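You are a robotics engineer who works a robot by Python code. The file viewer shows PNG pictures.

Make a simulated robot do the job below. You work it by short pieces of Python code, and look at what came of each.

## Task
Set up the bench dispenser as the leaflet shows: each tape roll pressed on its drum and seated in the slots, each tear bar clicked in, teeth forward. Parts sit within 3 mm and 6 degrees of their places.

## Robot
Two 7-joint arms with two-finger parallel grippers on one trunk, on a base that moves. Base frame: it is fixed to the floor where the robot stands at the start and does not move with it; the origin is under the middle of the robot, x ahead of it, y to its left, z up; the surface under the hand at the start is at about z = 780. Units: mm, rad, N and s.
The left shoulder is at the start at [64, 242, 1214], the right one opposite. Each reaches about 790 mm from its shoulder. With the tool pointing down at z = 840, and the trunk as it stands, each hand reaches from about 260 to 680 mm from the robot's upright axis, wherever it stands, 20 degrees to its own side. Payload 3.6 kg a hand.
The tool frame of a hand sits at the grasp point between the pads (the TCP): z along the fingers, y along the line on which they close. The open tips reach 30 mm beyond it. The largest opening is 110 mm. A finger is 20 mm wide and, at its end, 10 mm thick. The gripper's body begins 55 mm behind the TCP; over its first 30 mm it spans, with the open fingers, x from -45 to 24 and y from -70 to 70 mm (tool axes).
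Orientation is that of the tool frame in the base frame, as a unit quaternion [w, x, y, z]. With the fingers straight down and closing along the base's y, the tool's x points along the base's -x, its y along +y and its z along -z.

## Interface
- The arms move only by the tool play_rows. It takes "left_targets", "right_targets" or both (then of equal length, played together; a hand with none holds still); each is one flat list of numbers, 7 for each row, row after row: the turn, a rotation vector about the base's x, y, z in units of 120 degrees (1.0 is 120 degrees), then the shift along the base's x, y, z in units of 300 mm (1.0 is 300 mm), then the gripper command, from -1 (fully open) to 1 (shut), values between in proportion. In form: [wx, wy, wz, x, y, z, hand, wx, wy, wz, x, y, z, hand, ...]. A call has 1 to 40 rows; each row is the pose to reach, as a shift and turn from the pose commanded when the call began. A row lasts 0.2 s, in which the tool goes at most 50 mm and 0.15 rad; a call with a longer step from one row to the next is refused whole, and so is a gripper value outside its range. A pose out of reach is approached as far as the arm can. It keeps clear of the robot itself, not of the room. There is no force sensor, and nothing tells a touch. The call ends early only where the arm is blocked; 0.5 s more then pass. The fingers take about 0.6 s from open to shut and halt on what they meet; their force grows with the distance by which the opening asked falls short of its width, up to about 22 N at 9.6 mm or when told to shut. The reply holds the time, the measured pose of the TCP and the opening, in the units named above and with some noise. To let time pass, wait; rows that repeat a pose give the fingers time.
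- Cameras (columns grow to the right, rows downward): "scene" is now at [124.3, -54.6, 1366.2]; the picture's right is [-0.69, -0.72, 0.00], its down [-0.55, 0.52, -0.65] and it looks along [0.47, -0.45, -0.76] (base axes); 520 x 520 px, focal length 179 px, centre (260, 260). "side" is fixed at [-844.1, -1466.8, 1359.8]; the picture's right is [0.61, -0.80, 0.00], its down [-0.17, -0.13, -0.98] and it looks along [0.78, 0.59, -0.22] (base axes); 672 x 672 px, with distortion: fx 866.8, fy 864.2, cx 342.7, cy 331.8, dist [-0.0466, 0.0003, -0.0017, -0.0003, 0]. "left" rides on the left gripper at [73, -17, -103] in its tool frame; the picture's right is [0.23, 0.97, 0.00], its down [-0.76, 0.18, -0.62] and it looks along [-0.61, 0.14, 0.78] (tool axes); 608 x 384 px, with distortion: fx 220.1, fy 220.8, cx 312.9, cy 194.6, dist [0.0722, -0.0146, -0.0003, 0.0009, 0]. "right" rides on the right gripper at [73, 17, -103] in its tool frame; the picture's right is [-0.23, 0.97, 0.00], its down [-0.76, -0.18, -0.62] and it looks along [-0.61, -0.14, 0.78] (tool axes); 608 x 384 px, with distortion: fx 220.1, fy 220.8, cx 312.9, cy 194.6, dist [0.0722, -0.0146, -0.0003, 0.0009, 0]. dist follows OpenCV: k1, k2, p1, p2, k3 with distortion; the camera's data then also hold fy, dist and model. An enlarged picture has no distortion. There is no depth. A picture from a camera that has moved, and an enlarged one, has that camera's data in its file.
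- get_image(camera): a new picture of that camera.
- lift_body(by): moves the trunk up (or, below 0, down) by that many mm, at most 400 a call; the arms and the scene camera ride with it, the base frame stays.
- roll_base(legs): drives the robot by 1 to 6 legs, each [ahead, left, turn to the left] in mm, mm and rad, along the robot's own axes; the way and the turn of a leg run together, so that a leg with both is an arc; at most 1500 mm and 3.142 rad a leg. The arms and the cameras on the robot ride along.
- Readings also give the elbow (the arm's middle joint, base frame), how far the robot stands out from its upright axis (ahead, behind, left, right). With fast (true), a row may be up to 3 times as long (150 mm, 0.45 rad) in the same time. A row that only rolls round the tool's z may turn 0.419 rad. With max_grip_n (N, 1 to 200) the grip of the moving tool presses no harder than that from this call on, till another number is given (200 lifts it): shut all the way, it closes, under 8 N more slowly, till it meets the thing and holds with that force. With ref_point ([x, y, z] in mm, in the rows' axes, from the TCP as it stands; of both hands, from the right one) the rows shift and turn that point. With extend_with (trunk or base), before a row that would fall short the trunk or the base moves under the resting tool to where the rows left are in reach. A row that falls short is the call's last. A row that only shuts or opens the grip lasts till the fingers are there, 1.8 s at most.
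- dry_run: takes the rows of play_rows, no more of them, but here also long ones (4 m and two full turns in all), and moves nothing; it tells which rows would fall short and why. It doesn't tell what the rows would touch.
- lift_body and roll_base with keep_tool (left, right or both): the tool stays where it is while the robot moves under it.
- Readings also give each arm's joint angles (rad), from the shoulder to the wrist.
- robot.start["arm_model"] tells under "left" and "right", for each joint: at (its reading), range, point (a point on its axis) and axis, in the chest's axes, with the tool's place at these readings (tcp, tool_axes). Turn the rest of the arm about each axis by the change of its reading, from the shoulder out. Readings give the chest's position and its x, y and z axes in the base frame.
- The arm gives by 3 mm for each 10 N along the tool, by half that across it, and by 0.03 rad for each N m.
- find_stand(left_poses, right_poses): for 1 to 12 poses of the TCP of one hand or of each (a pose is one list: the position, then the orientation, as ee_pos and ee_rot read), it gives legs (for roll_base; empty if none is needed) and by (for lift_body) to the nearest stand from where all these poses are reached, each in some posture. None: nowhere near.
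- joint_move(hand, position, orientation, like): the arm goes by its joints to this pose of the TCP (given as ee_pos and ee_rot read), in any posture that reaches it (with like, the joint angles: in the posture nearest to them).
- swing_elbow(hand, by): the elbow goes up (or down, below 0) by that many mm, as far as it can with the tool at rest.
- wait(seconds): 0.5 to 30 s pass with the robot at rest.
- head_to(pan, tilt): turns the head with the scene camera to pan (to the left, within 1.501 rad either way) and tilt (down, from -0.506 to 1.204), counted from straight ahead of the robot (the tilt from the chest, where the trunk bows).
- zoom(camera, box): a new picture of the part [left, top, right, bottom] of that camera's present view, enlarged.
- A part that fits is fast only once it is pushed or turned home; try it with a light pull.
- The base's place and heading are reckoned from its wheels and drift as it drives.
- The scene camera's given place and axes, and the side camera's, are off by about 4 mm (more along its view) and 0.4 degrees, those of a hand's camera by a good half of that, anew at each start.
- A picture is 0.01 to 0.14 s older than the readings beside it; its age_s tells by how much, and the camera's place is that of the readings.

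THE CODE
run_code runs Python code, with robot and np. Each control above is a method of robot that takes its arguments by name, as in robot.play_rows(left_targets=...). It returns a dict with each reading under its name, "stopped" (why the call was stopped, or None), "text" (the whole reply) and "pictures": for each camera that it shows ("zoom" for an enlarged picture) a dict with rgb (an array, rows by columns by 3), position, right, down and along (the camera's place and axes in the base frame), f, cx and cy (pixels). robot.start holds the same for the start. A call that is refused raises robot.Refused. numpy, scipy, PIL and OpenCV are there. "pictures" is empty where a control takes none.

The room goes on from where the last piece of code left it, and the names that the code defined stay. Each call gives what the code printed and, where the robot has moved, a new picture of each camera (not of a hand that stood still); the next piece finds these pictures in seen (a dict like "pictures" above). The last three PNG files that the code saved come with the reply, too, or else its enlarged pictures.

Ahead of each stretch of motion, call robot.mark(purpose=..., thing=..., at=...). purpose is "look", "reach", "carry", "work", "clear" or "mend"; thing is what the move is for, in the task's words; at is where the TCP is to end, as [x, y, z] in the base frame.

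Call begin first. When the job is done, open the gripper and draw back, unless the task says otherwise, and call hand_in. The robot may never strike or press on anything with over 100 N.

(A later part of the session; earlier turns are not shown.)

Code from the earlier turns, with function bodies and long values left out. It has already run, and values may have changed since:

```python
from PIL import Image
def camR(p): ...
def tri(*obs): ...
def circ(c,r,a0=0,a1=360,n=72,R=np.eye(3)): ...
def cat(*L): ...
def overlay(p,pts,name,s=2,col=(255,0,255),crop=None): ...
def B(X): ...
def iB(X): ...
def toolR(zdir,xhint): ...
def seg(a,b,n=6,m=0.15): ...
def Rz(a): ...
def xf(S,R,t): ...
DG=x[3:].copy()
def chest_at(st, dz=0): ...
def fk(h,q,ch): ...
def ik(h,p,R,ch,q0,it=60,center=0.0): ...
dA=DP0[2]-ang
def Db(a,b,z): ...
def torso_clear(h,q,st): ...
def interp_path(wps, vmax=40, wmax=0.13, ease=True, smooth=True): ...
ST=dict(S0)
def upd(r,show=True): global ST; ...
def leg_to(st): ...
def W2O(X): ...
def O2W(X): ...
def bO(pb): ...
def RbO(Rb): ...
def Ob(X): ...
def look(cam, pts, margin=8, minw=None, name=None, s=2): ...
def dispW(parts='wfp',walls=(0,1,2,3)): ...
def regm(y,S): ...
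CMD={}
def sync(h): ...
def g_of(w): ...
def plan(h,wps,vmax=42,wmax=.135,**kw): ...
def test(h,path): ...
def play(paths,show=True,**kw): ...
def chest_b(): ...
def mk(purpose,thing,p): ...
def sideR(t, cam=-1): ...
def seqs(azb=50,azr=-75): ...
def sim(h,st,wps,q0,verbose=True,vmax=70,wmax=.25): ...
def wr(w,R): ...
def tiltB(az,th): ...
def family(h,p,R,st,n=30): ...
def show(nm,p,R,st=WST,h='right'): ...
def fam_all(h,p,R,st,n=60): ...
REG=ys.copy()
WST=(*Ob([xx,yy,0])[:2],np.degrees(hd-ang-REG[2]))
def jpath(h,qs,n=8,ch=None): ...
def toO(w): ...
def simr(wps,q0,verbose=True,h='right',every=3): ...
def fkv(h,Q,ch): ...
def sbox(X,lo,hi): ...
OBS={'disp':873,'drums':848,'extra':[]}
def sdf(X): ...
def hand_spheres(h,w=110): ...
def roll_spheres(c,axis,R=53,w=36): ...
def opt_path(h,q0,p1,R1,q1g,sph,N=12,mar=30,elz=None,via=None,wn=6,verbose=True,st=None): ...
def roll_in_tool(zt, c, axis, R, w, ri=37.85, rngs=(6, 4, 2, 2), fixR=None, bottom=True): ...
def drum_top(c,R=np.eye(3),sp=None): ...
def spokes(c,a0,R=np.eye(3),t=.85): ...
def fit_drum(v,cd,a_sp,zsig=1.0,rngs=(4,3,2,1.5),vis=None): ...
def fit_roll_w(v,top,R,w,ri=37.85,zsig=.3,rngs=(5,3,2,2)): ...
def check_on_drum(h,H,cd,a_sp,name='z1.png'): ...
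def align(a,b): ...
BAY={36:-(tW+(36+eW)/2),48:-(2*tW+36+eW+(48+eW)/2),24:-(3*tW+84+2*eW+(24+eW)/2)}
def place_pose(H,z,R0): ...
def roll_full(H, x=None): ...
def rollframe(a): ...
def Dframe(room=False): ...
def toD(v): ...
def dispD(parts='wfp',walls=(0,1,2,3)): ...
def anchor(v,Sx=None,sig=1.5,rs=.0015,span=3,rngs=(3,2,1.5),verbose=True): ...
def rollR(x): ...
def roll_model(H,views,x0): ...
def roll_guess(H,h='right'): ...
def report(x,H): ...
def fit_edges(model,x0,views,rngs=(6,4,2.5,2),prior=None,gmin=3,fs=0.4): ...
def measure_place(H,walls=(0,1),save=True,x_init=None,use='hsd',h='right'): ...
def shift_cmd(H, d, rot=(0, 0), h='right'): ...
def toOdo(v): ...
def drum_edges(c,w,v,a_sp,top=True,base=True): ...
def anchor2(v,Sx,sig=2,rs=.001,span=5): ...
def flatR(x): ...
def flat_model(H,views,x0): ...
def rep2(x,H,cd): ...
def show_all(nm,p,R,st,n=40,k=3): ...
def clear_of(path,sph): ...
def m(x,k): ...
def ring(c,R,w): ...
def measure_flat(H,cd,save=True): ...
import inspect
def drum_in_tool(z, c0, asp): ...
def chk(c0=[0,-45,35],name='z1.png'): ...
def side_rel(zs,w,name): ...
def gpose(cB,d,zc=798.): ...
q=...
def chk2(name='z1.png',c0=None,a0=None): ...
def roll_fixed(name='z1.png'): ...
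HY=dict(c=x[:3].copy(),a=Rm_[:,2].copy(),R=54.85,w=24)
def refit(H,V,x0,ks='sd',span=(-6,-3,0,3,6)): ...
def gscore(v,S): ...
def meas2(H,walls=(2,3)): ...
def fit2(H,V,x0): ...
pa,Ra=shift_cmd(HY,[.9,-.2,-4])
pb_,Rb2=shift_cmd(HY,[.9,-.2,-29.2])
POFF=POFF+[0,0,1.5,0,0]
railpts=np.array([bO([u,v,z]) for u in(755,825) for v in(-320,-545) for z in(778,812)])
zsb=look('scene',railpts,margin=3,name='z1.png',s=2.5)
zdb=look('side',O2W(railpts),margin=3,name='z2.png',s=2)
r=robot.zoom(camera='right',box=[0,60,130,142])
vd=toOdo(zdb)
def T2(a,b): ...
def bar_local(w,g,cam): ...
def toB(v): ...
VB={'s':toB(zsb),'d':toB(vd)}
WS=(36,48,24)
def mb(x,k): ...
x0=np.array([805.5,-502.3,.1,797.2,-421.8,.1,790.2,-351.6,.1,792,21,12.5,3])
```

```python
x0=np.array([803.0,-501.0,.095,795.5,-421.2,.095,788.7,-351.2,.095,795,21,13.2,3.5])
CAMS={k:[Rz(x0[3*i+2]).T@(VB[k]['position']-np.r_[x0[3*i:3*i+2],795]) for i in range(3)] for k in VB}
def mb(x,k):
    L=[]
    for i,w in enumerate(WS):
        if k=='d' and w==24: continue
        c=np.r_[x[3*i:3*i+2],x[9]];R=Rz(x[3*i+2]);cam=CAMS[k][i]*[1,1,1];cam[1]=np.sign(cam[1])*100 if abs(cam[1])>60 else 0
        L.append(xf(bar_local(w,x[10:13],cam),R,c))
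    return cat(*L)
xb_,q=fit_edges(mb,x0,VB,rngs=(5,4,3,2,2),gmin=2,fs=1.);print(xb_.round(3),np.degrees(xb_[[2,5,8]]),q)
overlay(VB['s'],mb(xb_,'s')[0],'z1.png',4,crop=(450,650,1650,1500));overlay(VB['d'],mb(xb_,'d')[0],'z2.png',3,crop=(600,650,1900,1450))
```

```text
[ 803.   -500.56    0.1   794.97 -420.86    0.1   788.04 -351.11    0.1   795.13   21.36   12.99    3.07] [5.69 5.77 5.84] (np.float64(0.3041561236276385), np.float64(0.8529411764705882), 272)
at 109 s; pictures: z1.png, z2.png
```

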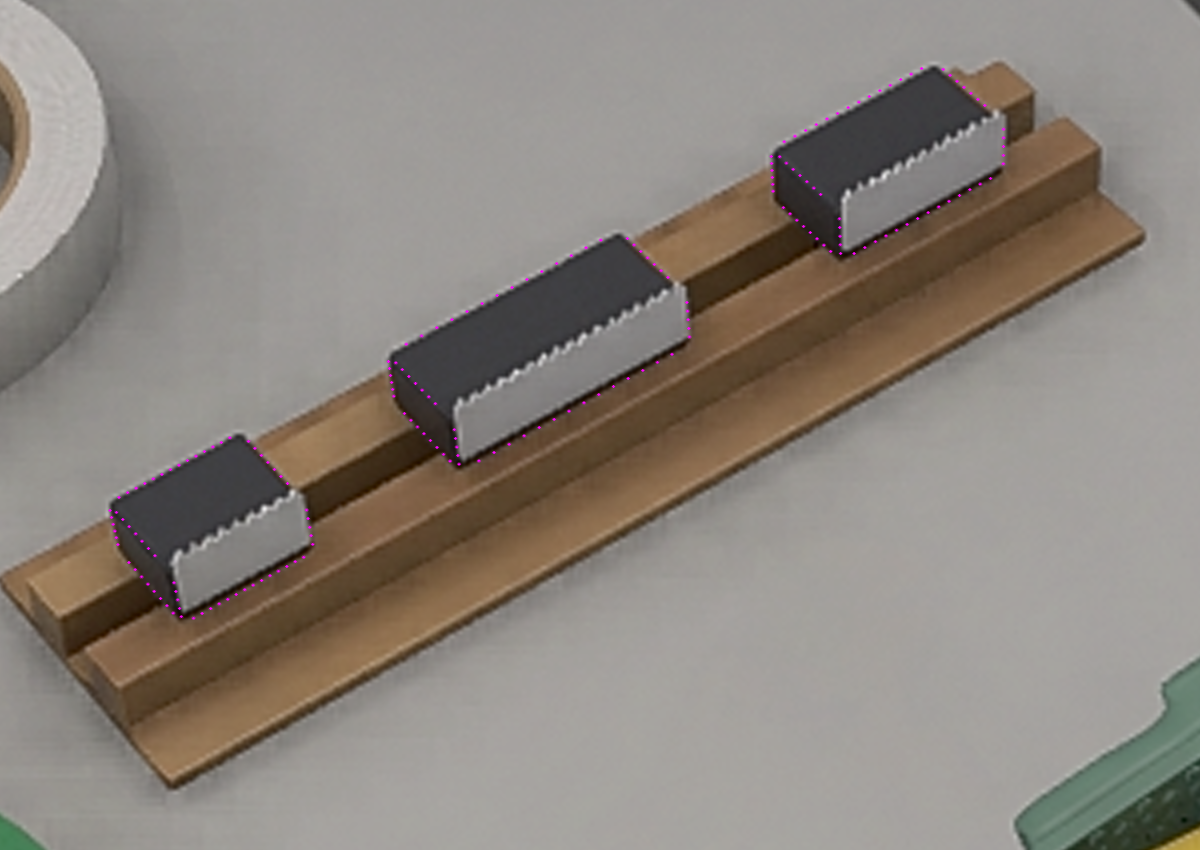

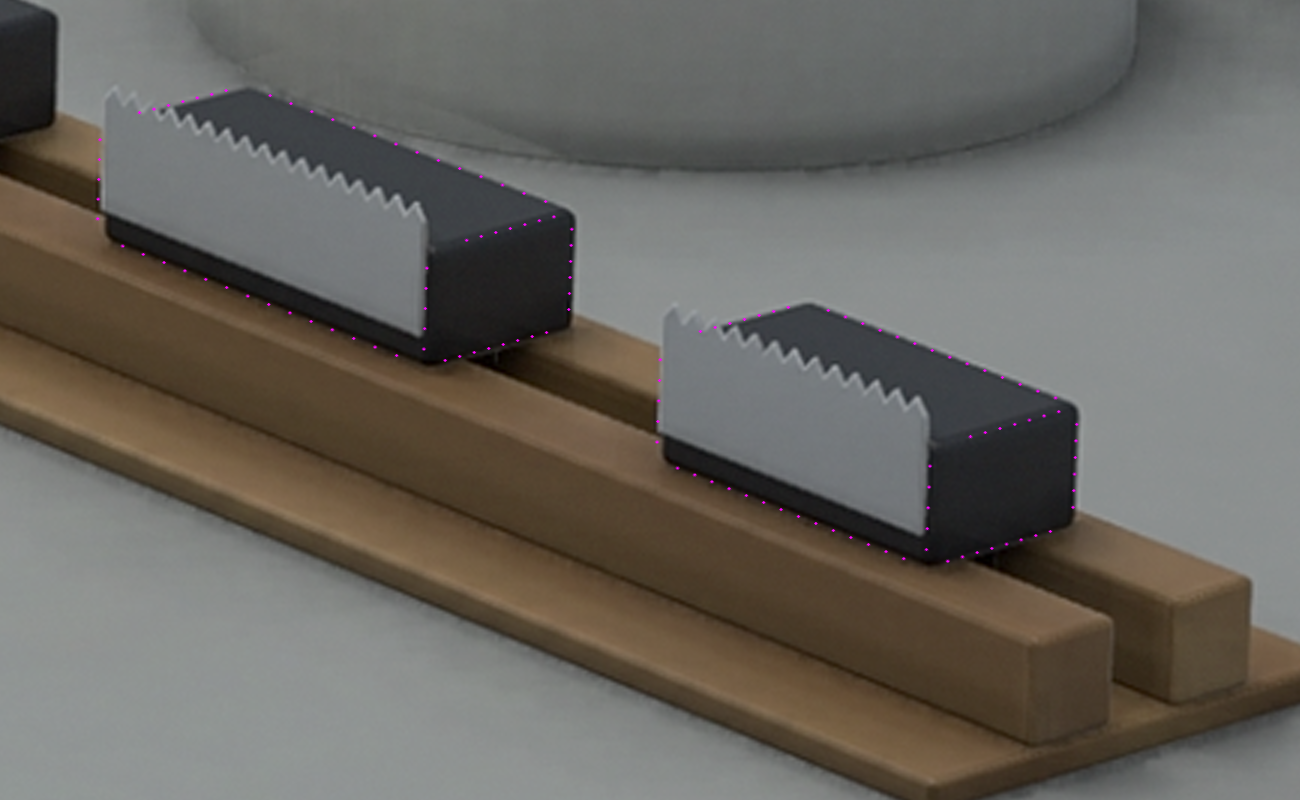

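```python
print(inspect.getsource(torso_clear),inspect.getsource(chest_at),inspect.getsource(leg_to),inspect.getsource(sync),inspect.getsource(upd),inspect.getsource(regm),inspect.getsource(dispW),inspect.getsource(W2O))
print(ST['stands out'],ST['robot x, y, heading'],ST['trunk travel left (down, up)'],ST['head pan, tilt'],WST,REG)
ch=chest_b();qn=np.array(ST['right_joint angles'])
for q4 in(.05,.3,.5,.7,1,1.5,2,2.2,2.3,2.4,2.5):
    q=qn.copy();q[3]=q4;p,R,pts,_=fk('right',q,ch);print(q4,round(np.linalg.norm(pts[5]-pts[1])),end='; ')
print(pts.round(),p,np.linalg.norm(p-pts[5]))
print('scene cam',Ob(zsb['position']),'side',Ob(vd['position']))
```

```text
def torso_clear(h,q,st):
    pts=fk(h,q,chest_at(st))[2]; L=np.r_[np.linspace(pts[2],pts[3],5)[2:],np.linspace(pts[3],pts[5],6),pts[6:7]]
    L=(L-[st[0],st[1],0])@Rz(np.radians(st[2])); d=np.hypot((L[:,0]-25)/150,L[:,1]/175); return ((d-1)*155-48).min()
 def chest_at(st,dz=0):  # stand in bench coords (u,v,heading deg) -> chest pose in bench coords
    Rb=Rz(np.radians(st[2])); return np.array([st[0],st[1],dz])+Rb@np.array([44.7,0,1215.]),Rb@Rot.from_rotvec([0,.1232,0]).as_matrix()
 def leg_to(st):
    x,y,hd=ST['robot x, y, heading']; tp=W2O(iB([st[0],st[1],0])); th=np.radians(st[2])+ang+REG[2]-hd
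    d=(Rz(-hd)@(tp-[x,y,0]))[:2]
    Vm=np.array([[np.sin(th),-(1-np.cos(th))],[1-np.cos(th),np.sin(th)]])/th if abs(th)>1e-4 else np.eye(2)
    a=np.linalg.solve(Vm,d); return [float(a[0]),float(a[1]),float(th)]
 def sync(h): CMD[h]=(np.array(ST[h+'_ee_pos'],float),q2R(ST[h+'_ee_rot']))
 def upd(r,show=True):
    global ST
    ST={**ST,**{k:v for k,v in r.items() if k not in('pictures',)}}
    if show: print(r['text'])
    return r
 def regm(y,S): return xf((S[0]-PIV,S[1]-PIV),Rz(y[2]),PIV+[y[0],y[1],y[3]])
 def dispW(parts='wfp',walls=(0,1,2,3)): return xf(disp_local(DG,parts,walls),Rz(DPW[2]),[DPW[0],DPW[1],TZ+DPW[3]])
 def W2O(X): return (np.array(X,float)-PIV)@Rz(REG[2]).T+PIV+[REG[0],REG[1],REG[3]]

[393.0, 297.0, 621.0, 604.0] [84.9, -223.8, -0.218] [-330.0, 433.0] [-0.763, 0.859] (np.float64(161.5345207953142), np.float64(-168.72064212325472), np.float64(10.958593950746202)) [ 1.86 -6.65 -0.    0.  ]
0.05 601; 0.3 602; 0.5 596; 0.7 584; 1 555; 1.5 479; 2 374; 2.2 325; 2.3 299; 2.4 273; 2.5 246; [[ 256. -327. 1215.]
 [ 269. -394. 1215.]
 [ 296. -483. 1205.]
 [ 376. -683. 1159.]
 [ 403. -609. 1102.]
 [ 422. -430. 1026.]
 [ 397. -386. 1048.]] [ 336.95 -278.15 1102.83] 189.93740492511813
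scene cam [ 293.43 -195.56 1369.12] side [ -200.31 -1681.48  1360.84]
at 109 s; pictures: none, as the robot has not moved
```

```python
print(robot.start['stands out'])
BARS={w:np.r_[xb_[3*i:3*i+2],794.3] for i,w in enumerate(WS)};yawB=np.radians(5.75)
POCK={w:Db(13.65,BAY[w],844.5) for w in WS};print(BARS,POCK)
def dists(st,w,tv,tu):
    ch=chest_at(st);sh=ch[0]+ch[1]@(chest_b()[1].T@(np.array([269,-394,1215.])-chest_b()[0]))
    zd=np.array([np.sin(np.radians(tu)),np.sin(np.radians(tv)),0]);zd[2]=-np.sqrt(1-zd@zd)
    g=np.array([0,0,3.])-zd*221
    a=BARS[w]+Rz(yawB)@g;b=POCK[w]+Rz(dA)@g;c=b+[0,0,45]
    L=(b-[st[0],st[1],0])@Rz(np.radians(st[2]));to=(np.hypot((L[0]-25)/150,L[1]/175)-1)*155-48
    return np.linalg.norm(a-sh),np.linalg.norm(c-sh),to
res=[]
for u in range(90,200,15):
  for v in range(-600,-200,25):
    for hd in range(-10,70,10):
        if np.hypot(u-435,max(0,v+545))<325: continue
        for grip in('depth','end'):
            tot=[];
            for w in WS:
                o=[]
                for t in(-20,-10,0,10,20):
                    a,c,to=dists((u,v,hd),w,t if grip=='depth' else 0,t if grip=='end' else 0);o.append((min(580-a,c-275,to-25)-abs(t)*.3,t,round(a),round(c),round(to)))
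                tot.append(max(o))
            res.append((round(min(x[0] for x in tot)),u,v,hd,grip,[x[1:] for x in tot]))
res.sort(key=lambda r:-r[0])
for g in('depth','end'):
    for r_ in [r_ for r_ in res if r_[4]==g][:8]: print(r_)
print()
for r_ in [r_ for r_ in res if r_[2]>=-450 and r_[3]<=40][:14]: print(r_)
```

```text
[406.0, 270.0, 312.0, 617.0]
{36: array([ 802.99, -500.56,  794.3 ]), 48: array([ 794.97, -420.85,  794.3 ]), 24: array([ 788.04, -351.1 ,  794.3 ])} {36: array([ 435.88, -291.69,  844.5 ]), 48: array([ 434.27, -353.49,  844.5 ]), 24: array([ 432.81, -409.28,  844.5 ])}
(4, 105, -600, 60, 'depth', [(10, 517, 362, 206), (0, 547, 339, 189), (0, 576, 288, 153)])
(1, 105, -550, 60, 'depth', [(0, 510, 350, 198), (-10, 540, 330, 182), (-10, 568, 279, 147)])
(-1, 105, -525, 60, 'depth', [(-10, 511, 364, 208), (-10, 530, 307, 166), (-20, 575, 294, 155)])
(-2, 105, -500, 50, 'depth', [(0, 521, 346, 171), (-10, 548, 326, 157), (-10, 575, 276, 128)])
(-3, 90, -550, 60, 'depth', [(0, 523, 354, 210), (-10, 552, 334, 194), (-10, 580, 284, 159)])
(-3, 90, -500, 60, 'depth', [(-10, 519, 345, 203), (-20, 548, 326, 187), (-20, 574, 278, 153)])
(-3, 105, -550, 50, 'depth', [(10, 529, 357, 177), (0, 555, 335, 163), (0, 583, 285, 132)])
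(-4, 90, -575, 60, 'depth', [(10, 525, 343, 200), (0, 549, 321, 185), (0, 575, 271, 152)])
(18, 90, -575, 50, 'end', [(20, 493, 410, 177), (20, 520, 351, 131), (20, 552, 299, 94)])
(17, 105, -600, 50, 'end', [(20, 490, 432, 186), (20, 521, 373, 138), (20, 557, 320, 98)])
(16, 105, -575, 50, 'end', [(20, 480, 408, 167), (20, 508, 349, 120), (20, 541, 297, 82)])
(10, 90, -525, 40, 'end', [(20, 507, 401, 141), (20, 531, 343, 101), (20, 561, 291, 71)])
(10, 105, -550, 40, 'end', [(20, 503, 422, 148), (20, 531, 364, 104), (20, 564, 311, 70)])
(8, 105, -525, 40, 'end', [(20, 494, 399, 130), (20, 519, 340, 88), (20, 550, 289, 57)])
(7, 90, -600, 50, 'end', [(20, 502, 434, 196), (20, 532, 374, 149), (20, 567, 322, 110)])
(6, 90, -600, 60, 'end', [(20, 475, 393, 195), (20, 500, 334, 146), (10, 558, 284, 135)])

(-7, 120, -425, 40, 'depth', [(-10, 525, 350, 142), (-20, 555, 331, 129), (-20, 581, 283, 104)])
(-9, 105, -450, 40, 'depth', [(0, 539, 342, 148), (-10, 562, 323, 136), (-10, 586, 275, 114)])
(-9, 105, -425, 20, 'end', [(20, 537, 376, 69), (20, 554, 320, 44), (20, 577, 272, 31)])
(-9, 120, -450, 40, 'depth', [(0, 525, 337, 134), (-10, 549, 317, 122), (-10, 574, 269, 99)])
(-9, 135, -375, 30, 'depth', [(-10, 534, 340, 107), (-20, 559, 322, 97), (-20, 583, 275, 79)])
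(-11, 105, -450, 30, 'end', [(20, 507, 364, 83), (10, 554, 315, 87), (10, 577, 267, 69)])
(-11, 120, -450, 20, 'end', [(20, 530, 394, 68), (20, 551, 337, 38), (20, 578, 288, 20)])
(-12, 90, -450, 30, 'end', [(20, 520, 368, 96), (20, 537, 312, 66), (10, 589, 274, 84)])
(-12, 105, -400, 40, 'depth', [(-10, 535, 333, 143), (-20, 558, 315, 132), (-20, 581, 269, 111)])
(-12, 120, -400, 30, 'depth', [(0, 548, 333, 115), (-10, 567, 314, 106), (-10, 589, 268, 91)])
(-12, 150, -375, 30, 'depth', [(-10, 521, 335, 93), (-20, 546, 316, 82), (-20, 571, 269, 65)])
(-13, 165, -350, 20, 'depth', [(-10, 538, 344, 69), (-10, 550, 290, 51), (-20, 587, 279, 48)])
(-14, 150, -325, 20, 'depth', [(-10, 548, 328, 76), (-20, 567, 311, 70), (-20, 588, 267, 62)])
(-15, 90, -425, 20, 'end', [(20, 551, 380, 83), (20, 567, 326, 59), (20, 589, 279, 46)])
at 109 s; pictures: none, as the robot has not moved
```

```python
sh_c=chest_b()[1].T@(np.array([269,-394,1215.])-chest_b()[0])
def dists(st,dz,w,tv,tu,pre=25):
    ch=chest_at(st,dz);sh=ch[0]+ch[1]@sh_c
    zd=np.array([np.sin(np.radians(tu)),np.sin(np.radians(tv)),0]);zd[2]=-np.sqrt(1-zd@zd)
    g=np.array([0,0,3.])-zd*221
    a=BARS[w]+Rz(yawB)@g;b=POCK[w]+Rz(dA)@g;c=b+[0,0,pre]
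    L=(b-[st[0],st[1],0])@Rz(np.radians(st[2]));to=(np.hypot((L[0]-25)/150,L[1]/175)-1)*155-48
    return np.linalg.norm(a-sh),np.linalg.norm(c-sh),to
res=[]
for u in range(120,200,20):
  for v in range(-520,-100,35):
    for hd in range(0,61,10):
      if np.hypot(u-435,max(0,v+545))<315: continue
      for dz in(0,50,100,150):
        for grip in('depth','end'):
            tot=[];
            for w in WS:
                o=[]
                for t in(-20,-10,0,10,20):
                    a,c,to=dists((u,v,hd),dz,w,t if grip=='depth' else 0,t if grip=='end' else 0);o.append((min(580-a,c-275,to-15)-abs(t)*.3,t,round(a),round(c),round(to)))
                tot.append(max(o))
            res.append((round(min(x[0] for x in tot)),u,v,hd,dz,grip,[x[1:] for x in tot]))
res.sort(key=lambda r:-r[0])
for dz in(0,50,100,150):
  for g in('depth','end'):
    for r_ in [r_ for r_ in res if r_[5]==g and r_[4]==dz][:3]: print(r_)
print()
for r_ in [r_ for r_ in res if r_[2]>=-330 and r_[3]<=40][:12]: print(r_)
```

```text
(13, 120, -520, 60, 0, 'depth', [(-10, 496, 362, 194), (-20, 531, 343, 176), (-20, 561, 294, 140)])
(3, 120, -520, 50, 0, 'depth', [(0, 512, 366, 171), (0, 531, 310, 133), (-10, 574, 296, 124)])
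(-1, 120, -450, 40, 0, 'depth', [(0, 525, 343, 134), (-10, 549, 324, 122), (-10, 574, 277, 99)])
(14, 120, -520, 40, 0, 'end', [(20, 480, 398, 115), (20, 505, 341, 73), (10, 562, 292, 75)])
(7, 120, -485, 30, 0, 'end', [(20, 503, 400, 90), (20, 527, 343, 54), (20, 556, 293, 28)])
(-2, 120, -520, 30, 0, 'end', [(20, 515, 433, 113), (20, 543, 375, 73), (20, 576, 324, 42)])
(10, 120, -485, 60, 50, 'depth', [(-10, 511, 352, 170), (-20, 539, 336, 153), (-20, 564, 293, 120)])
(7, 120, -520, 60, 50, 'depth', [(0, 512, 347, 167), (-10, 536, 329, 151), (-10, 561, 285, 118)])
(5, 120, -520, 50, 50, 'depth', [(0, 533, 385, 171), (0, 551, 333, 133), (0, 575, 288, 105)])
(17, 120, -520, 40, 50, 'end', [(20, 504, 418, 115), (20, 528, 363, 73), (20, 557, 316, 41)])
(11, 120, -485, 40, 50, 'end', [(20, 494, 387, 91), (10, 539, 333, 86), (10, 564, 289, 61)])
(5, 120, -520, 50, 50, 'end', [(20, 476, 383, 115), (10, 520, 327, 101), (0, 575, 288, 105)])
(11, 120, -520, 60, 100, 'depth', [(0, 538, 374, 167), (0, 550, 327, 128), (0, 569, 290, 100)])
(8, 120, -485, 60, 100, 'depth', [(0, 533, 347, 145), (0, 540, 303, 110), (-10, 569, 295, 102)])
(7, 160, -345, 40, 100, 'depth', [(-10, 528, 332, 69), (-20, 543, 322, 59), (-20, 560, 288, 46)])
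(17, 120, -520, 50, 100, 'end', [(20, 504, 409, 115), (20, 523, 360, 71), (20, 548, 319, 38)])
(14, 120, -485, 50, 100, 'end', [(20, 497, 381, 90), (10, 534, 330, 82), (10, 555, 292, 57)])
(12, 120, -520, 60, 100, 'end', [(20, 485, 376, 112), (20, 498, 330, 68), (20, 519, 293, 35)])
(23, 140, -310, 60, 150, 'depth', [(-10, 551, 304, 67), (-20, 542, 304, 61), (20, 550, 307, 99)])
(23, 160, -380, 60, 150, 'depth', [(-10, 529, 335, 76), (-20, 536, 330, 64), (-20, 548, 306, 44)])
(21, 160, -380, 50, 150, 'depth', [(0, 541, 336, 62), (-10, 544, 325, 54), (-10, 556, 300, 40)])
(20, 120, -485, 60, 150, 'end', [(20, 514, 384, 87), (10, 542, 338, 78), (10, 557, 309, 52)])
(19, 120, -415, 50, 150, 'end', [(10, 545, 361, 80), (10, 547, 324, 54), (10, 558, 299, 41)])
(17, 120, -450, 60, 150, 'end', [(10, 533, 355, 94), (10, 535, 319, 62), (10, 546, 295, 43)])

(14, 160, -310, 40, 150, 'depth', [(0, 560, 322, 48), (-10, 555, 314, 44), (-10, 563, 293, 45)])
(14, 160, -240, 40, 150, 'depth', [(-10, 562, 311, 46), (-20, 556, 310, 45), (-20, 559, 295, 52)])
(13, 160, -275, 40, 150, 'depth', [(-10, 559, 327, 49), (-10, 552, 300, 44), (20, 561, 298, 98)])
(11, 180, -310, 30, 150, 'depth', [(0, 564, 342, 32), (10, 564, 299, 33), (0, 569, 290, 37)])
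(11, 180, -310, 30, 150, 'end', [(0, 564, 342, 32), (0, 562, 310, 28), (0, 569, 290, 37)])
(10, 180, -205, 40, 150, 'depth', [(-10, 553, 293, 28), (-20, 539, 296, 31), (20, 551, 317, 130)])
(9, 140, -310, 40, 150, 'end', [(10, 548, 322, 30), (0, 568, 301, 63), (0, 571, 287, 70)])
(9, 140, -240, 40, 150, 'end', [(10, 559, 293, 29), (0, 569, 285, 75), (0, 563, 284, 94)])
(9, 160, -205, 40, 150, 'depth', [(-10, 568, 298, 47), (-20, 554, 300, 49), (10, 553, 298, 118)])
(9, 180, -240, 30, 150, 'depth', [(-10, 565, 328, 30), (-10, 558, 301, 34), (-10, 561, 287, 48)])
(9, 180, -240, 40, 150, 'depth', [(0, 555, 289, 27), (20, 562, 290, 73), (20, 547, 304, 106)])
(9, 180, -135, 40, 150, 'depth', [(-20, 564, 294, 34), (0, 555, 284, 92), (10, 547, 324, 154)])
at 109 s; pictures: none, as the robot has not moved
```

```python
NST=(108,-535,52)
for w in WS: print(w,np.round(dists(NST,0,w,0,0)),np.round(dists(NST,0,w,0,0,pre=0)))
fp=np.r_[circ([NST[0],NST[1],0],270,n=120)[0],circ([WST[0],WST[1],0],270,n=40)[0]]
fpr=np.array([iB(p) for p in fp])
ims=[]
for cam in('scene','right','left'):
    p=robot.start['pictures'][cam];ok=((fpr-p['position'])@np.array(p['along']))>200
    ims.append(overlay(p,fpr[ok],None,1.6))
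Image.fromarray(ims[0]).save('z1.png');Image.fromarray(np.r_[ims[1],ims[2]]).save('z2.png')
p=robot.get_image(camera='left')['pictures']['left'];fo=np.array([bO(x) for x in fp]);ok=((fo-p['position'])@np.array(p['along']))>200;overlay(p,fo[ok],'z3.png',1.6)
print(leg_to(NST), B([0,0,0]))
```

```text
36 [522. 375. 190.] [522. 383. 190.]
48 [541. 319. 151.] [541. 329. 151.]
24 [566. 271. 121.] [566. 283. 121.]
[-241.818219225129, -290.9694032769308, 0.7183076652073969] [0. 0. 0.]
at 109 s; pictures: z1.png, z2.png, z3.png
```

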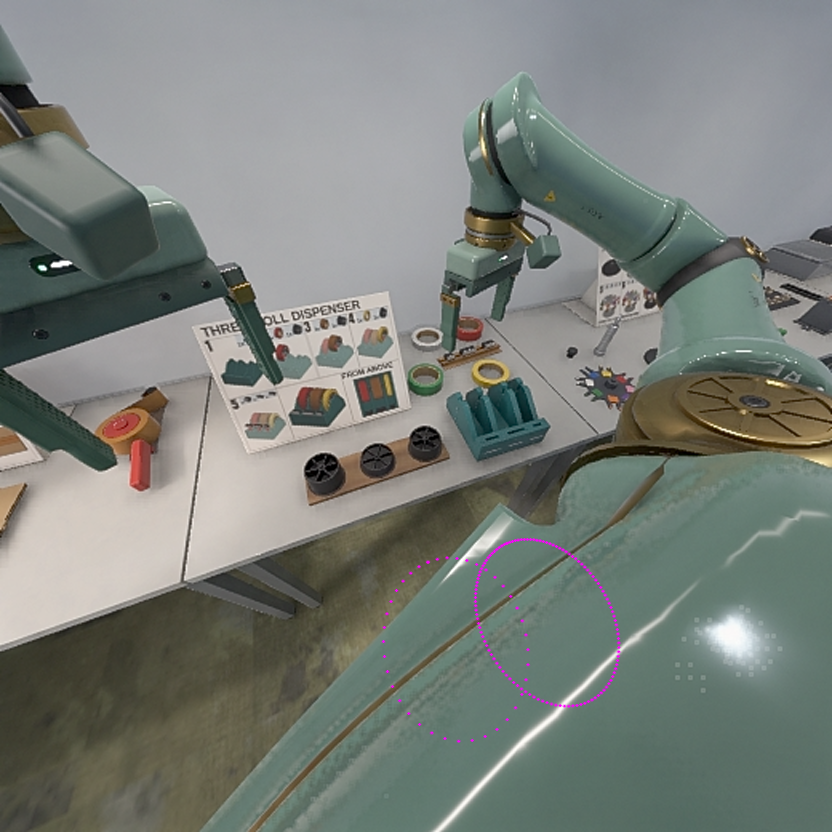

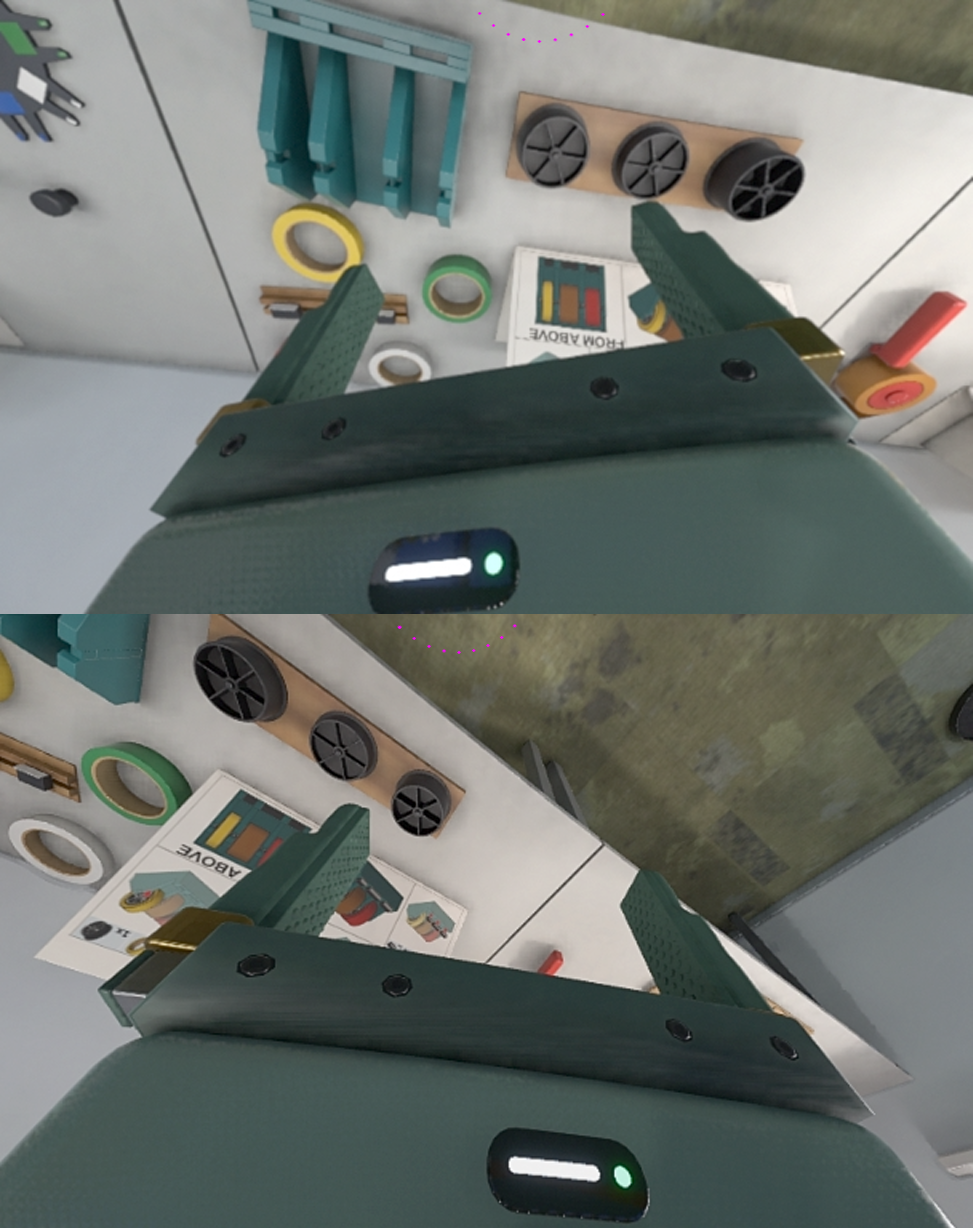

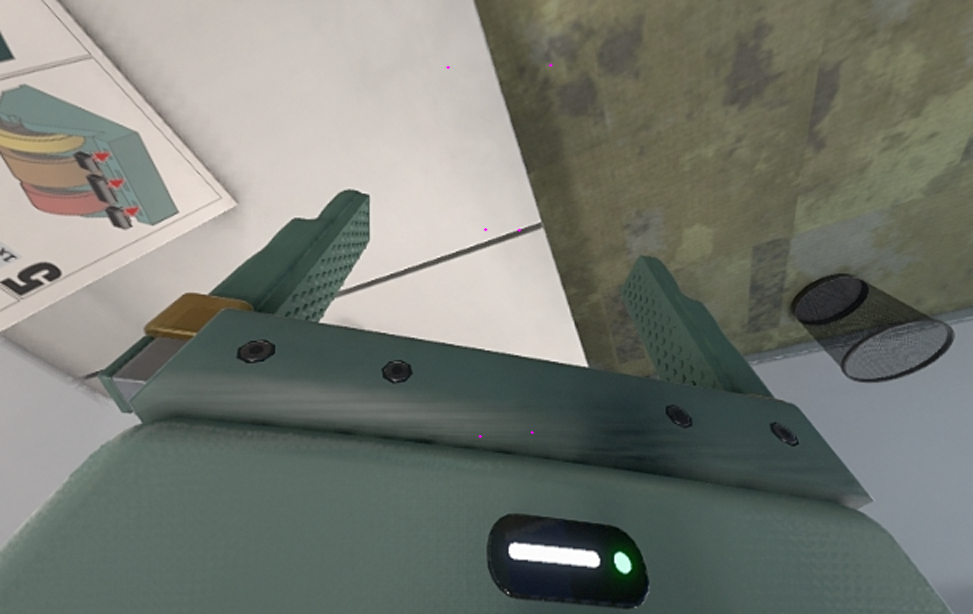

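```python
NST=(116,-462,42)
TILT={36:0,48:-5,24:-10}
def barR(t,yaw): t=np.radians(t);return Rz(yaw)@toolR([0,np.sin(t),-np.cos(t)],[0,-1,0])
def bar_tcp(c,R,t): # lower tip corner 1.8 mm above the block's underside, pads centred on the block
    return np.array(c)+[0,0,1.8+10*abs(np.sin(np.radians(t)))]-R[:,2]*31.5+ -R[:,0]*0
for w in WS: print(w,np.round(dists(NST,0,w,TILT[w],0)))
chN=chest_at(NST)
for fam,qg in(('q6>0',[1.3,.9,-1.6,1.2,-1.3,1.4,-1.5]),('q6<0',[1.3,.9,-1.6,1.2,1.8,-1.4,1.5])):
    print(fam)
    for w in WS:
        R1=barR(TILT[w],yawB);R2=barR(TILT[w],dA)
        q,e,er=ik('right',bar_tcp(BARS[w],R1,TILT[w]),R1,chN,qg);el=fk('right',q,chN)[2][3]
        qq=q
        for p,R,g in interp_path([(bar_tcp(BARS[w],R1,TILT[w])+[0,0,100],R1,0),(bar_tcp(POCK[w],R2,TILT[w])+[50,0,70],R2,0),(bar_tcp(POCK[w],R2,TILT[w])+[0,0,25],R2,0)],20): qq,e2,_=ik('right',p,R,chN,qq)
        print(w,q.round(2),round(e),el.round(),'->',qq.round(2),round(e2),fk('right',qq,chN)[2][3].round())
```

```text
36 [525. 347. 143.]
48 [544. 310. 122.]
24 [576. 280. 106.]
q6>0
36 [ 1.68  0.99 -2.28  1.22 -1.58  1.05 -2.98] 1 [ 632. -658. 1191.] -> [ 2.08  0.19 -2.42  2.11 -1.82  0.85 -2.41] 0 [ 571. -430. 1308.]
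48 [ 1.66  0.74 -2.3   1.09 -1.57  1.14 -2.98] 1 [ 637. -579. 1186.] -> [ 2.08  0.28 -2.46  2.26 -1.9   0.92 -2.39] 0 [ 586. -454. 1308.]
24 [ 1.59  0.48 -2.26  0.81 -1.57  1.32 -2.98] 1 [ 618. -500. 1164.] -> [ 2.04  0.41 -2.45  2.37 -2.    1.08 -2.42] 0 [ 607. -488. 1291.]
q6<0
36 [ 1.19  1.07 -1.46  1.22  1.85 -1.39 -0.38] 0 [ 614. -688. 1131.] -> [ 1.45  0.53 -1.73  2.11  1.77 -1.74  1.34] 0 [ 617. -513. 1139.]
48 [ 1.27  0.83 -1.49  1.09  1.82 -1.54 -0.2 ] 0 [ 624. -613. 1119.] -> [ 1.45  0.63 -1.78  2.26  1.82 -1.8   1.41] 0 [ 626. -546. 1143.]
24 [ 1.32  0.55 -1.52  0.8   1.83 -1.66 -0.15] 0 [ 612. -525. 1111.] -> [ 1.45  0.73 -1.82  2.37  1.87 -1.87  1.46] 0 [ 630. -577. 1144.]
at 109 s; pictures: none, as the robot has not moved
```

```python
R36=barR(0,yawB);pre36=bar_tcp(BARS[36],R36,0)+[0,0,52]
Qs=Rz(np.radians(WST[2]-NST[2]));pg0=np.r_[WST[:2],0]+Qs@(pre36-np.r_[NST[:2],0]);Rg0=Qs@R36;print(pg0)
pN=Ob(CMD['right'][0]);RN=RbO(np.eye(3)).T@CMD['right'][1]
out1=[(pN+Rz(dA)@np.array([0,-12,2.5]),RN),(pN+Rz(dA)@np.array([0,-26,10]),RN),(pN+Rz(dA)@np.array([4,-38,36]),RN)]
qs=simr(out1,ST['right_joint angles'],every=100)
OBS['extra']=[([488,-424,700],[600,-270,908])]
sph=hand_spheres('right',80)
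w_,qe=opt_path('right',qs,pg0,Rg0,[1.19,1.07,-1.46,1.22,1.85,-1.39,-0.38],sph,N=10,wn=4,elz=1150,via=[0,0,0,.15,0,0,0])
gb=g_of(39)
pathA=plan('right',toO([(p,R,-1.) for p,R in out1+w_[:4]]+[(p,R,gb) for p,R in w_[4:]]),vmax=40,wmax=.13)
pathA=[(p,R,-1. if g<gb-1e-6 else gb) for p,R,g in pathA]
print(test('right',pathA),clear_of(pathA,sph));print([Ob(p).round().tolist() for p,R,g in pathA])
```

```text
[ 730.26 -556.01  879.6 ]
[ 543. -450.  880.] [ 0.   1.  -0.3] [ 0.89  1.44 -1.7   1.6  -0.31  1.25  0.32] e 0 wr [ 538. -633.  930.] el [ 373. -685. 1162.] lf 399 to 193
[ 547. -469.  912.] [ 0.   1.  -0.3] [ 0.94  1.52 -1.68  1.64 -0.37  1.31  0.37] e 0 wr [ 542. -652.  961.] el [ 359. -693. 1182.] lf 421 to 194
[ 576. -491.  914.] [ 0.3  0.9 -0.3] [ 0.91  1.58 -1.68  1.67 -0.1   1.11  0.34] el [ 345. -698. 1194.] d 24 to 192
[ 604. -509.  914.] [ 0.5  0.8 -0.3] [ 0.91  1.62 -1.68  1.72  0.16  0.9   0.3 ] el [ 337. -700. 1203.] d 30 to 191
[ 631. -522.  910.] [ 0.6  0.7 -0.4] [ 0.92  1.63 -1.67  1.78  0.42  0.65  0.25] el [ 334. -701. 1206.] d 32 to 191
[ 654. -531.  904.] [ 0.7  0.6 -0.5] [ 0.96  1.62 -1.65  1.82  0.67  0.38  0.2 ] el [ 336. -700. 1206.] d 45 to 191
[ 675. -538.  898.] [ 0.7  0.4 -0.6] [ 1.    1.6  -1.61  1.85  0.91  0.08  0.14] el [ 343. -699. 1202.] d 51 to 192
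[ 691. -544.  893.] [ 0.6  0.3 -0.7] [ 1.04  1.56 -1.55  1.84  1.14 -0.24  0.07] el [ 355. -695. 1196.] d 41 to 192
[ 705. -549.  888.] [ 0.5  0.2 -0.8] [ 1.1   1.49 -1.5   1.78  1.36 -0.56 -0.01] el [ 373. -688. 1187.] d 34 to 193
[ 716. -552.  885.] [ 0.4  0.1 -0.9] [ 1.17  1.39 -1.47  1.68  1.56 -0.89 -0.1 ] el [ 399. -677. 1176.] d 30 to 193
[ 724. -555.  881.] [ 0.2  0.1 -1. ] [ 1.23  1.27 -1.46  1.52  1.74 -1.21 -0.2 ] el [ 430. -658. 1166.] d 29 to 192
[ 730. -556.  880.] [ 0. -0. -1.] [ 1.29  1.13 -1.47  1.32  1.91 -1.51 -0.3 ] el [ 465. -632. 1156.] d 34 to 190
(19, 'every row is in reach') [-8, 13, 20, 24, 28, 30, 31, 36, 49, 52, 45, 39, 34, 31, 30, 29, 30, 32, 34]
[[543.0, -453.0, 882.0], [548.0, -471.0, 912.0], [561.0, -482.0, 913.0], [577.0, -492.0, 914.0], [593.0, -502.0, 914.0], [609.0, -511.0, 914.0], [625.0, -519.0, 911.0], [642.0, -526.0, 907.0], [658.0, -532.0, 903.0], [673.0, -538.0, 899.0], [686.0, -542.0, 895.0], [696.0, -546.0, 891.0], [705.0, -549.0, 888.0], [712.0, -551.0, 886.0], [718.0, -553.0, 884.0], [722.0, -554.0, 882.0], [726.0, -555.0, 881.0], [729.0, -556.0, 880.0], [730.0, -556.0, 880.0]]
at 109 s; pictures: scene, side
```

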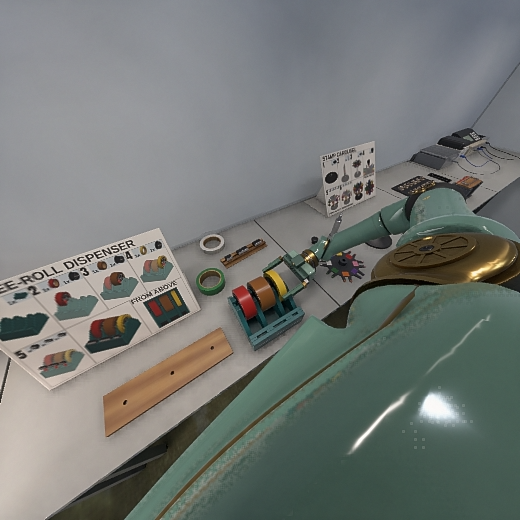

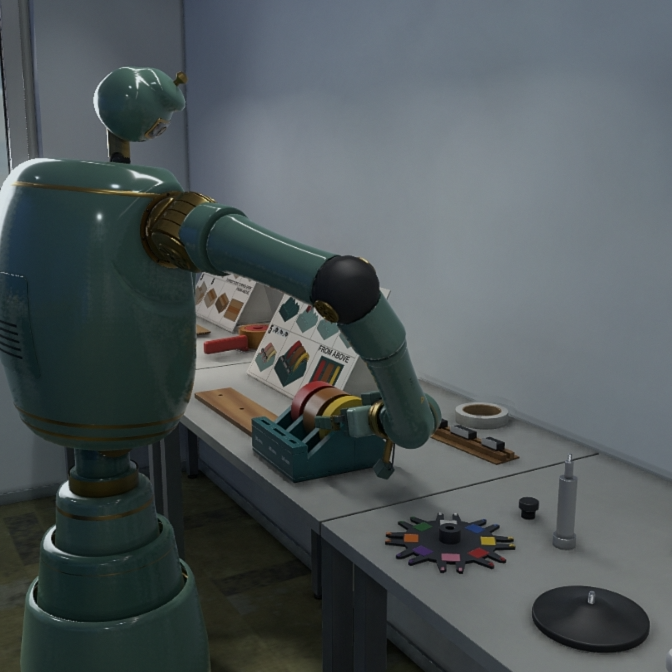

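```python
first=[(bO(pN+Rz(dA)@np.array(d)),CMD['right'][1],-1.) for d in([0,-7,2.5],[0,-21,7])]
full=first+pathA[1:]
print(clear_of(full,hand_spheres('right',110)));print([round((1-g)*55) for p,R,g in full])
mk('clear','yellow tape roll on its drum',full[2][0])
r=play({'right':[(CMD['right'][0],CMD['right'][1],-1.)]})
if ST['right_gripper_width']>109.2:
    t=test('right',full);print(t)
    if 'every row' in t[1]:
        r=play({'right':full[:3]})
        xm,mid=None,None
        R_,t_=Dframe();x0=np.r_[DG[2],BAY[24]-12,852.4,0,0];po=np.r_[circ(x0[:3],55,R=rollR(x0))[0],dispD('w',(2,3))[0]]@R_.T+t_
        V={'s':anchor(look('scene',po,margin=10),sig=1,rs=.001),'d':anchor(look('side',O2W(po)),sig=.7,rs=.0005)}
        xm,mid=fit2(HY,V,x0)
        if abs(mid[2]-852.4)<1.5:
            mk('reach','36 mm tear bar',full[-1][0])
            r=play({'right':full[3:]})
```

```text
[-8, -6, 13, 17, 20, 24, 24, 23, 24, 34, 47, 41, 35, 31, 28, 27, 27, 29, 32, 34]
[110, 110, 110, 110, 110, 110, 110, 110, 110, 110, 110, 39, 39, 39, 39, 39, 39, 39, 39, 39]
right rows 1 t 109.8 at [ 543.5  -432.61  877.  ] err [-0.48 -1.66  1.42] rot err deg [-0.1  -0.11  0.28] w 109.9 elbow [ 380.32 -682.7  1158.4 ] q [0.894, 1.419, -1.702, 1.646, -0.293, 1.182, 0.337] chest z 1217.4
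(20, 'every row is in reach')
right rows 3 t 111.0 at [ 546.45 -470.    912.5 ] err [-1.37  0.72  0.67] rot err deg [ 0.04  0.05 -0.05] w 109.9 elbow [ 356.5  -695.15 1184.1 ] q [0.918, 1.536, -1.667, 1.655, -0.354, 1.295, 0.365] chest z 1218.0
anchor s [-0.03  0.07  0.38] [-0.02 -0.   -0.  ] (np.float64(0.0034575420651597236), np.float64(0.9951076320939335), 1022)
anchor d [0.07 0.14 0.01] [ 0. -0. -0.] (np.float64(0.005310335725381842), np.float64(0.9865005192107996), 963)
coarse [ 124.72 -165.44  851.43    0.      0.  ] fine [ 124.87 -165.27  851.92   -0.      0.01] (np.float64(0.014799247516338309), np.float64(0.9583756345177665), 985)
  mid: da -0.37 db -0.81 z 851.88   roll about a -0.20 deg, yaw 0.55 deg
right rows 17 t 117.1 at [ 731.51 -556.9   881.4 ] err [ 1.24 -0.9   1.8 ] rot err deg [ 0.08  0.08 -0.05] w 39.2 elbow [ 449.55 -624.3  1092.3 ] q [0.834, 1.037, -0.714, 1.342, 1.772, -1.876, -0.208] chest z 1212.4
at 117 s; pictures: scene, right, side, z2.png, z3.png
```

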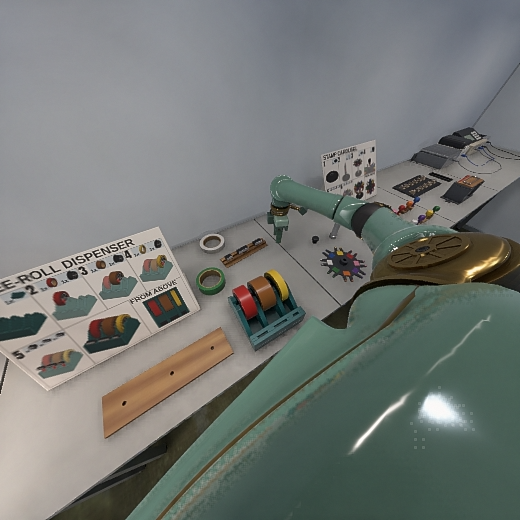

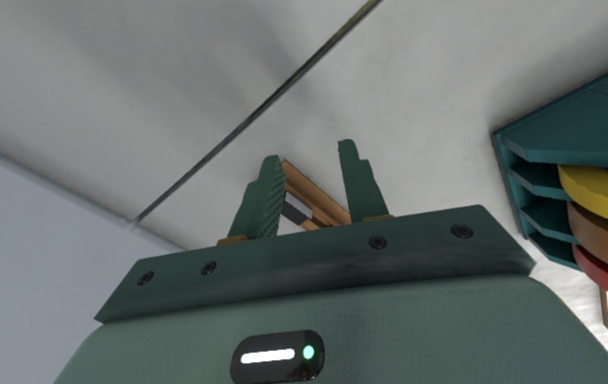

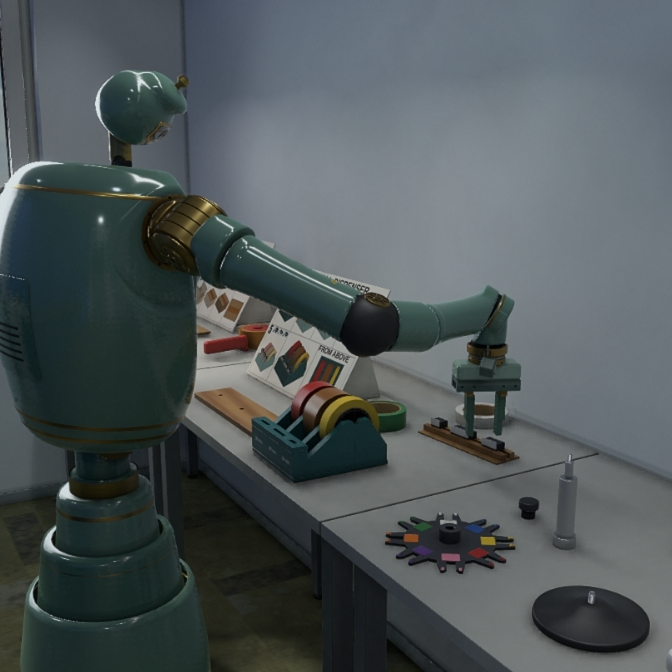

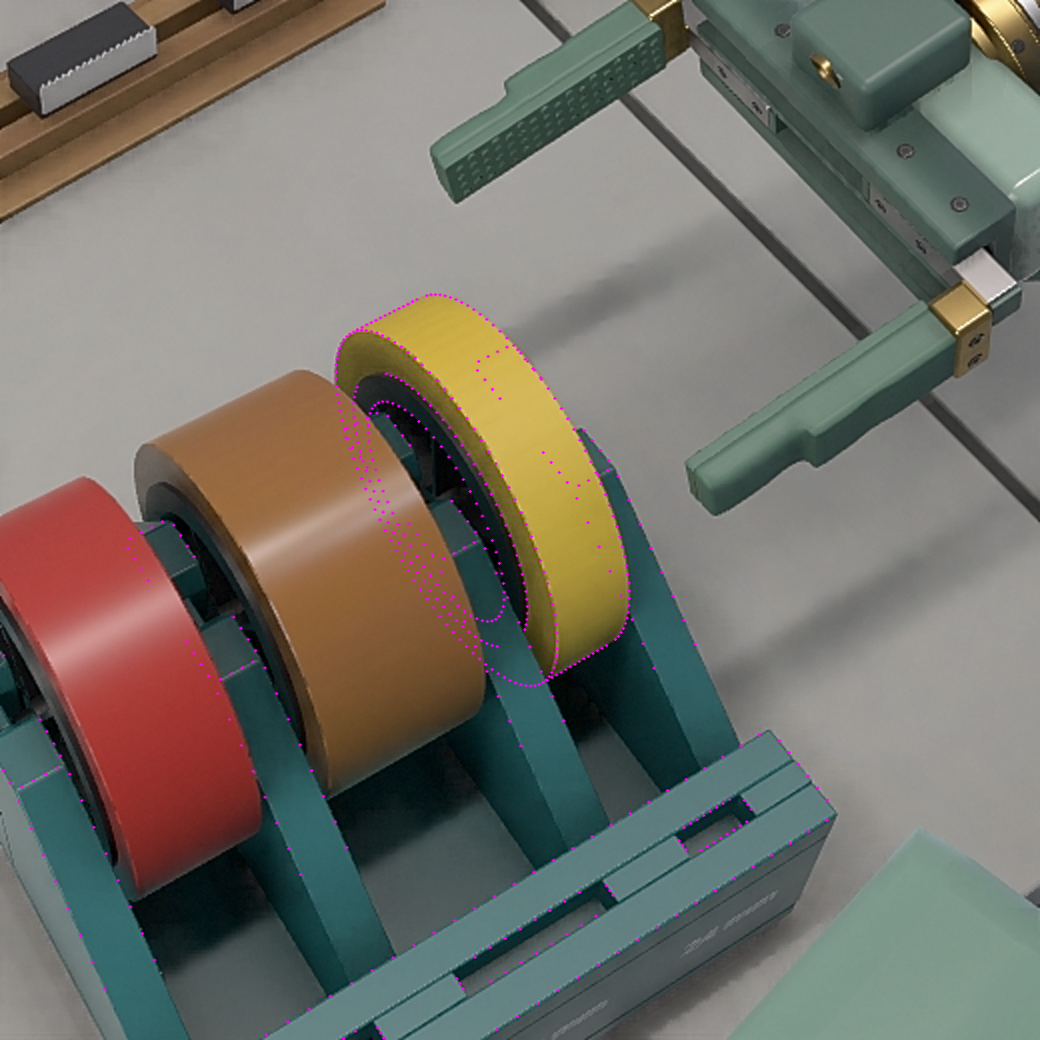

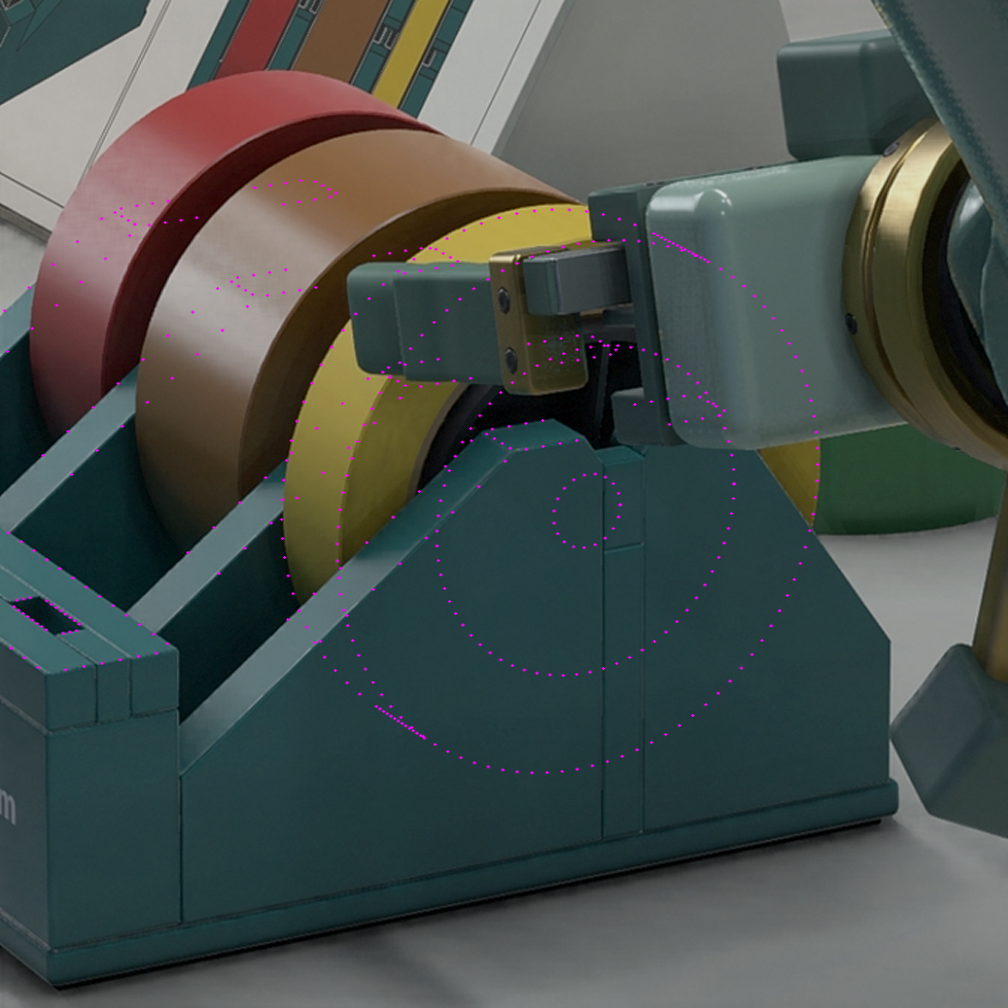

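```python
leg=leg_to(NST);print(leg)
# swept way of the base centre and the hand
for t in np.linspace(0,1,6)[1:]:
    th=leg[2]*t;Vm=np.array([[np.sin(th),-(1-np.cos(th))],[1-np.cos(th),np.sin(th)]])/leg[2];d=Vm@np.array(leg[:2])
    c=np.r_[WST[:2],0]+Rz(np.radians(WST[2]))@np.r_[d,0];hp=c+Rz(th)@(pg0-np.r_[WST[:2],0]);print(c[:2].round(),round(np.hypot(c[0]-435,c[1]+545)),hp.round())
mk('reach','36 mm tear bar',bO(pre36))
r=robot.roll_base(legs=[leg]);upd(r);sync('right');sync('left')
```

```text
[-173.51636539337642, -245.48962065795158, 0.5437747400079639]
[ 140. -225.] 436 [ 747. -548.  880.]
[ 124. -283.] 407 [ 763. -538.  880.]
[ 115. -342.] 379 [ 778. -527.  880.]
[ 113. -402.] 353 [ 792. -514.  880.]
[ 117. -462.] 329 [ 804. -499.  880.]
time: 120.0
left_ee_pos: [100.6, 0.7, 990.0]
left_ee_rot: [-0.005, -0.524, 0.852, -0.003]
left_gripper_width: 109.9
left_joint angles: [1.182, 1.635, -1.185, 2.292, 2.059, -1.752, 1.993]
left_elbow: [-173.8, 73.8, 1216.6]
right_ee_pos: [534.6, -794.1, 880.8]
right_ee_rot: [0.0, -0.587, 0.81, 0.001]
right_gripper_width: 39.2
right_joint angles: [0.833, 1.037, -0.714, 1.34, 1.77, -1.874, -0.211]
right_elbow: [264.0, -891.3, 1090.9]
trunk travel left (down, up): [-325.0, 438.0]
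robot x, y, heading: [-76.8, -478.6, 0.317]
stands out: [544.0, 324.0, 621.0, 572.0]
chest position: [-34.7, -466.0, 1212.4]
chest axes: [[0.9428, 0.3088, -0.1259], [-0.3112, 0.9503, 0.0003], [0.1197, 0.0389, 0.992]]
head pan, tilt: [-0.763, 0.859]
at 120 s; pictures: scene, right, left, side
```

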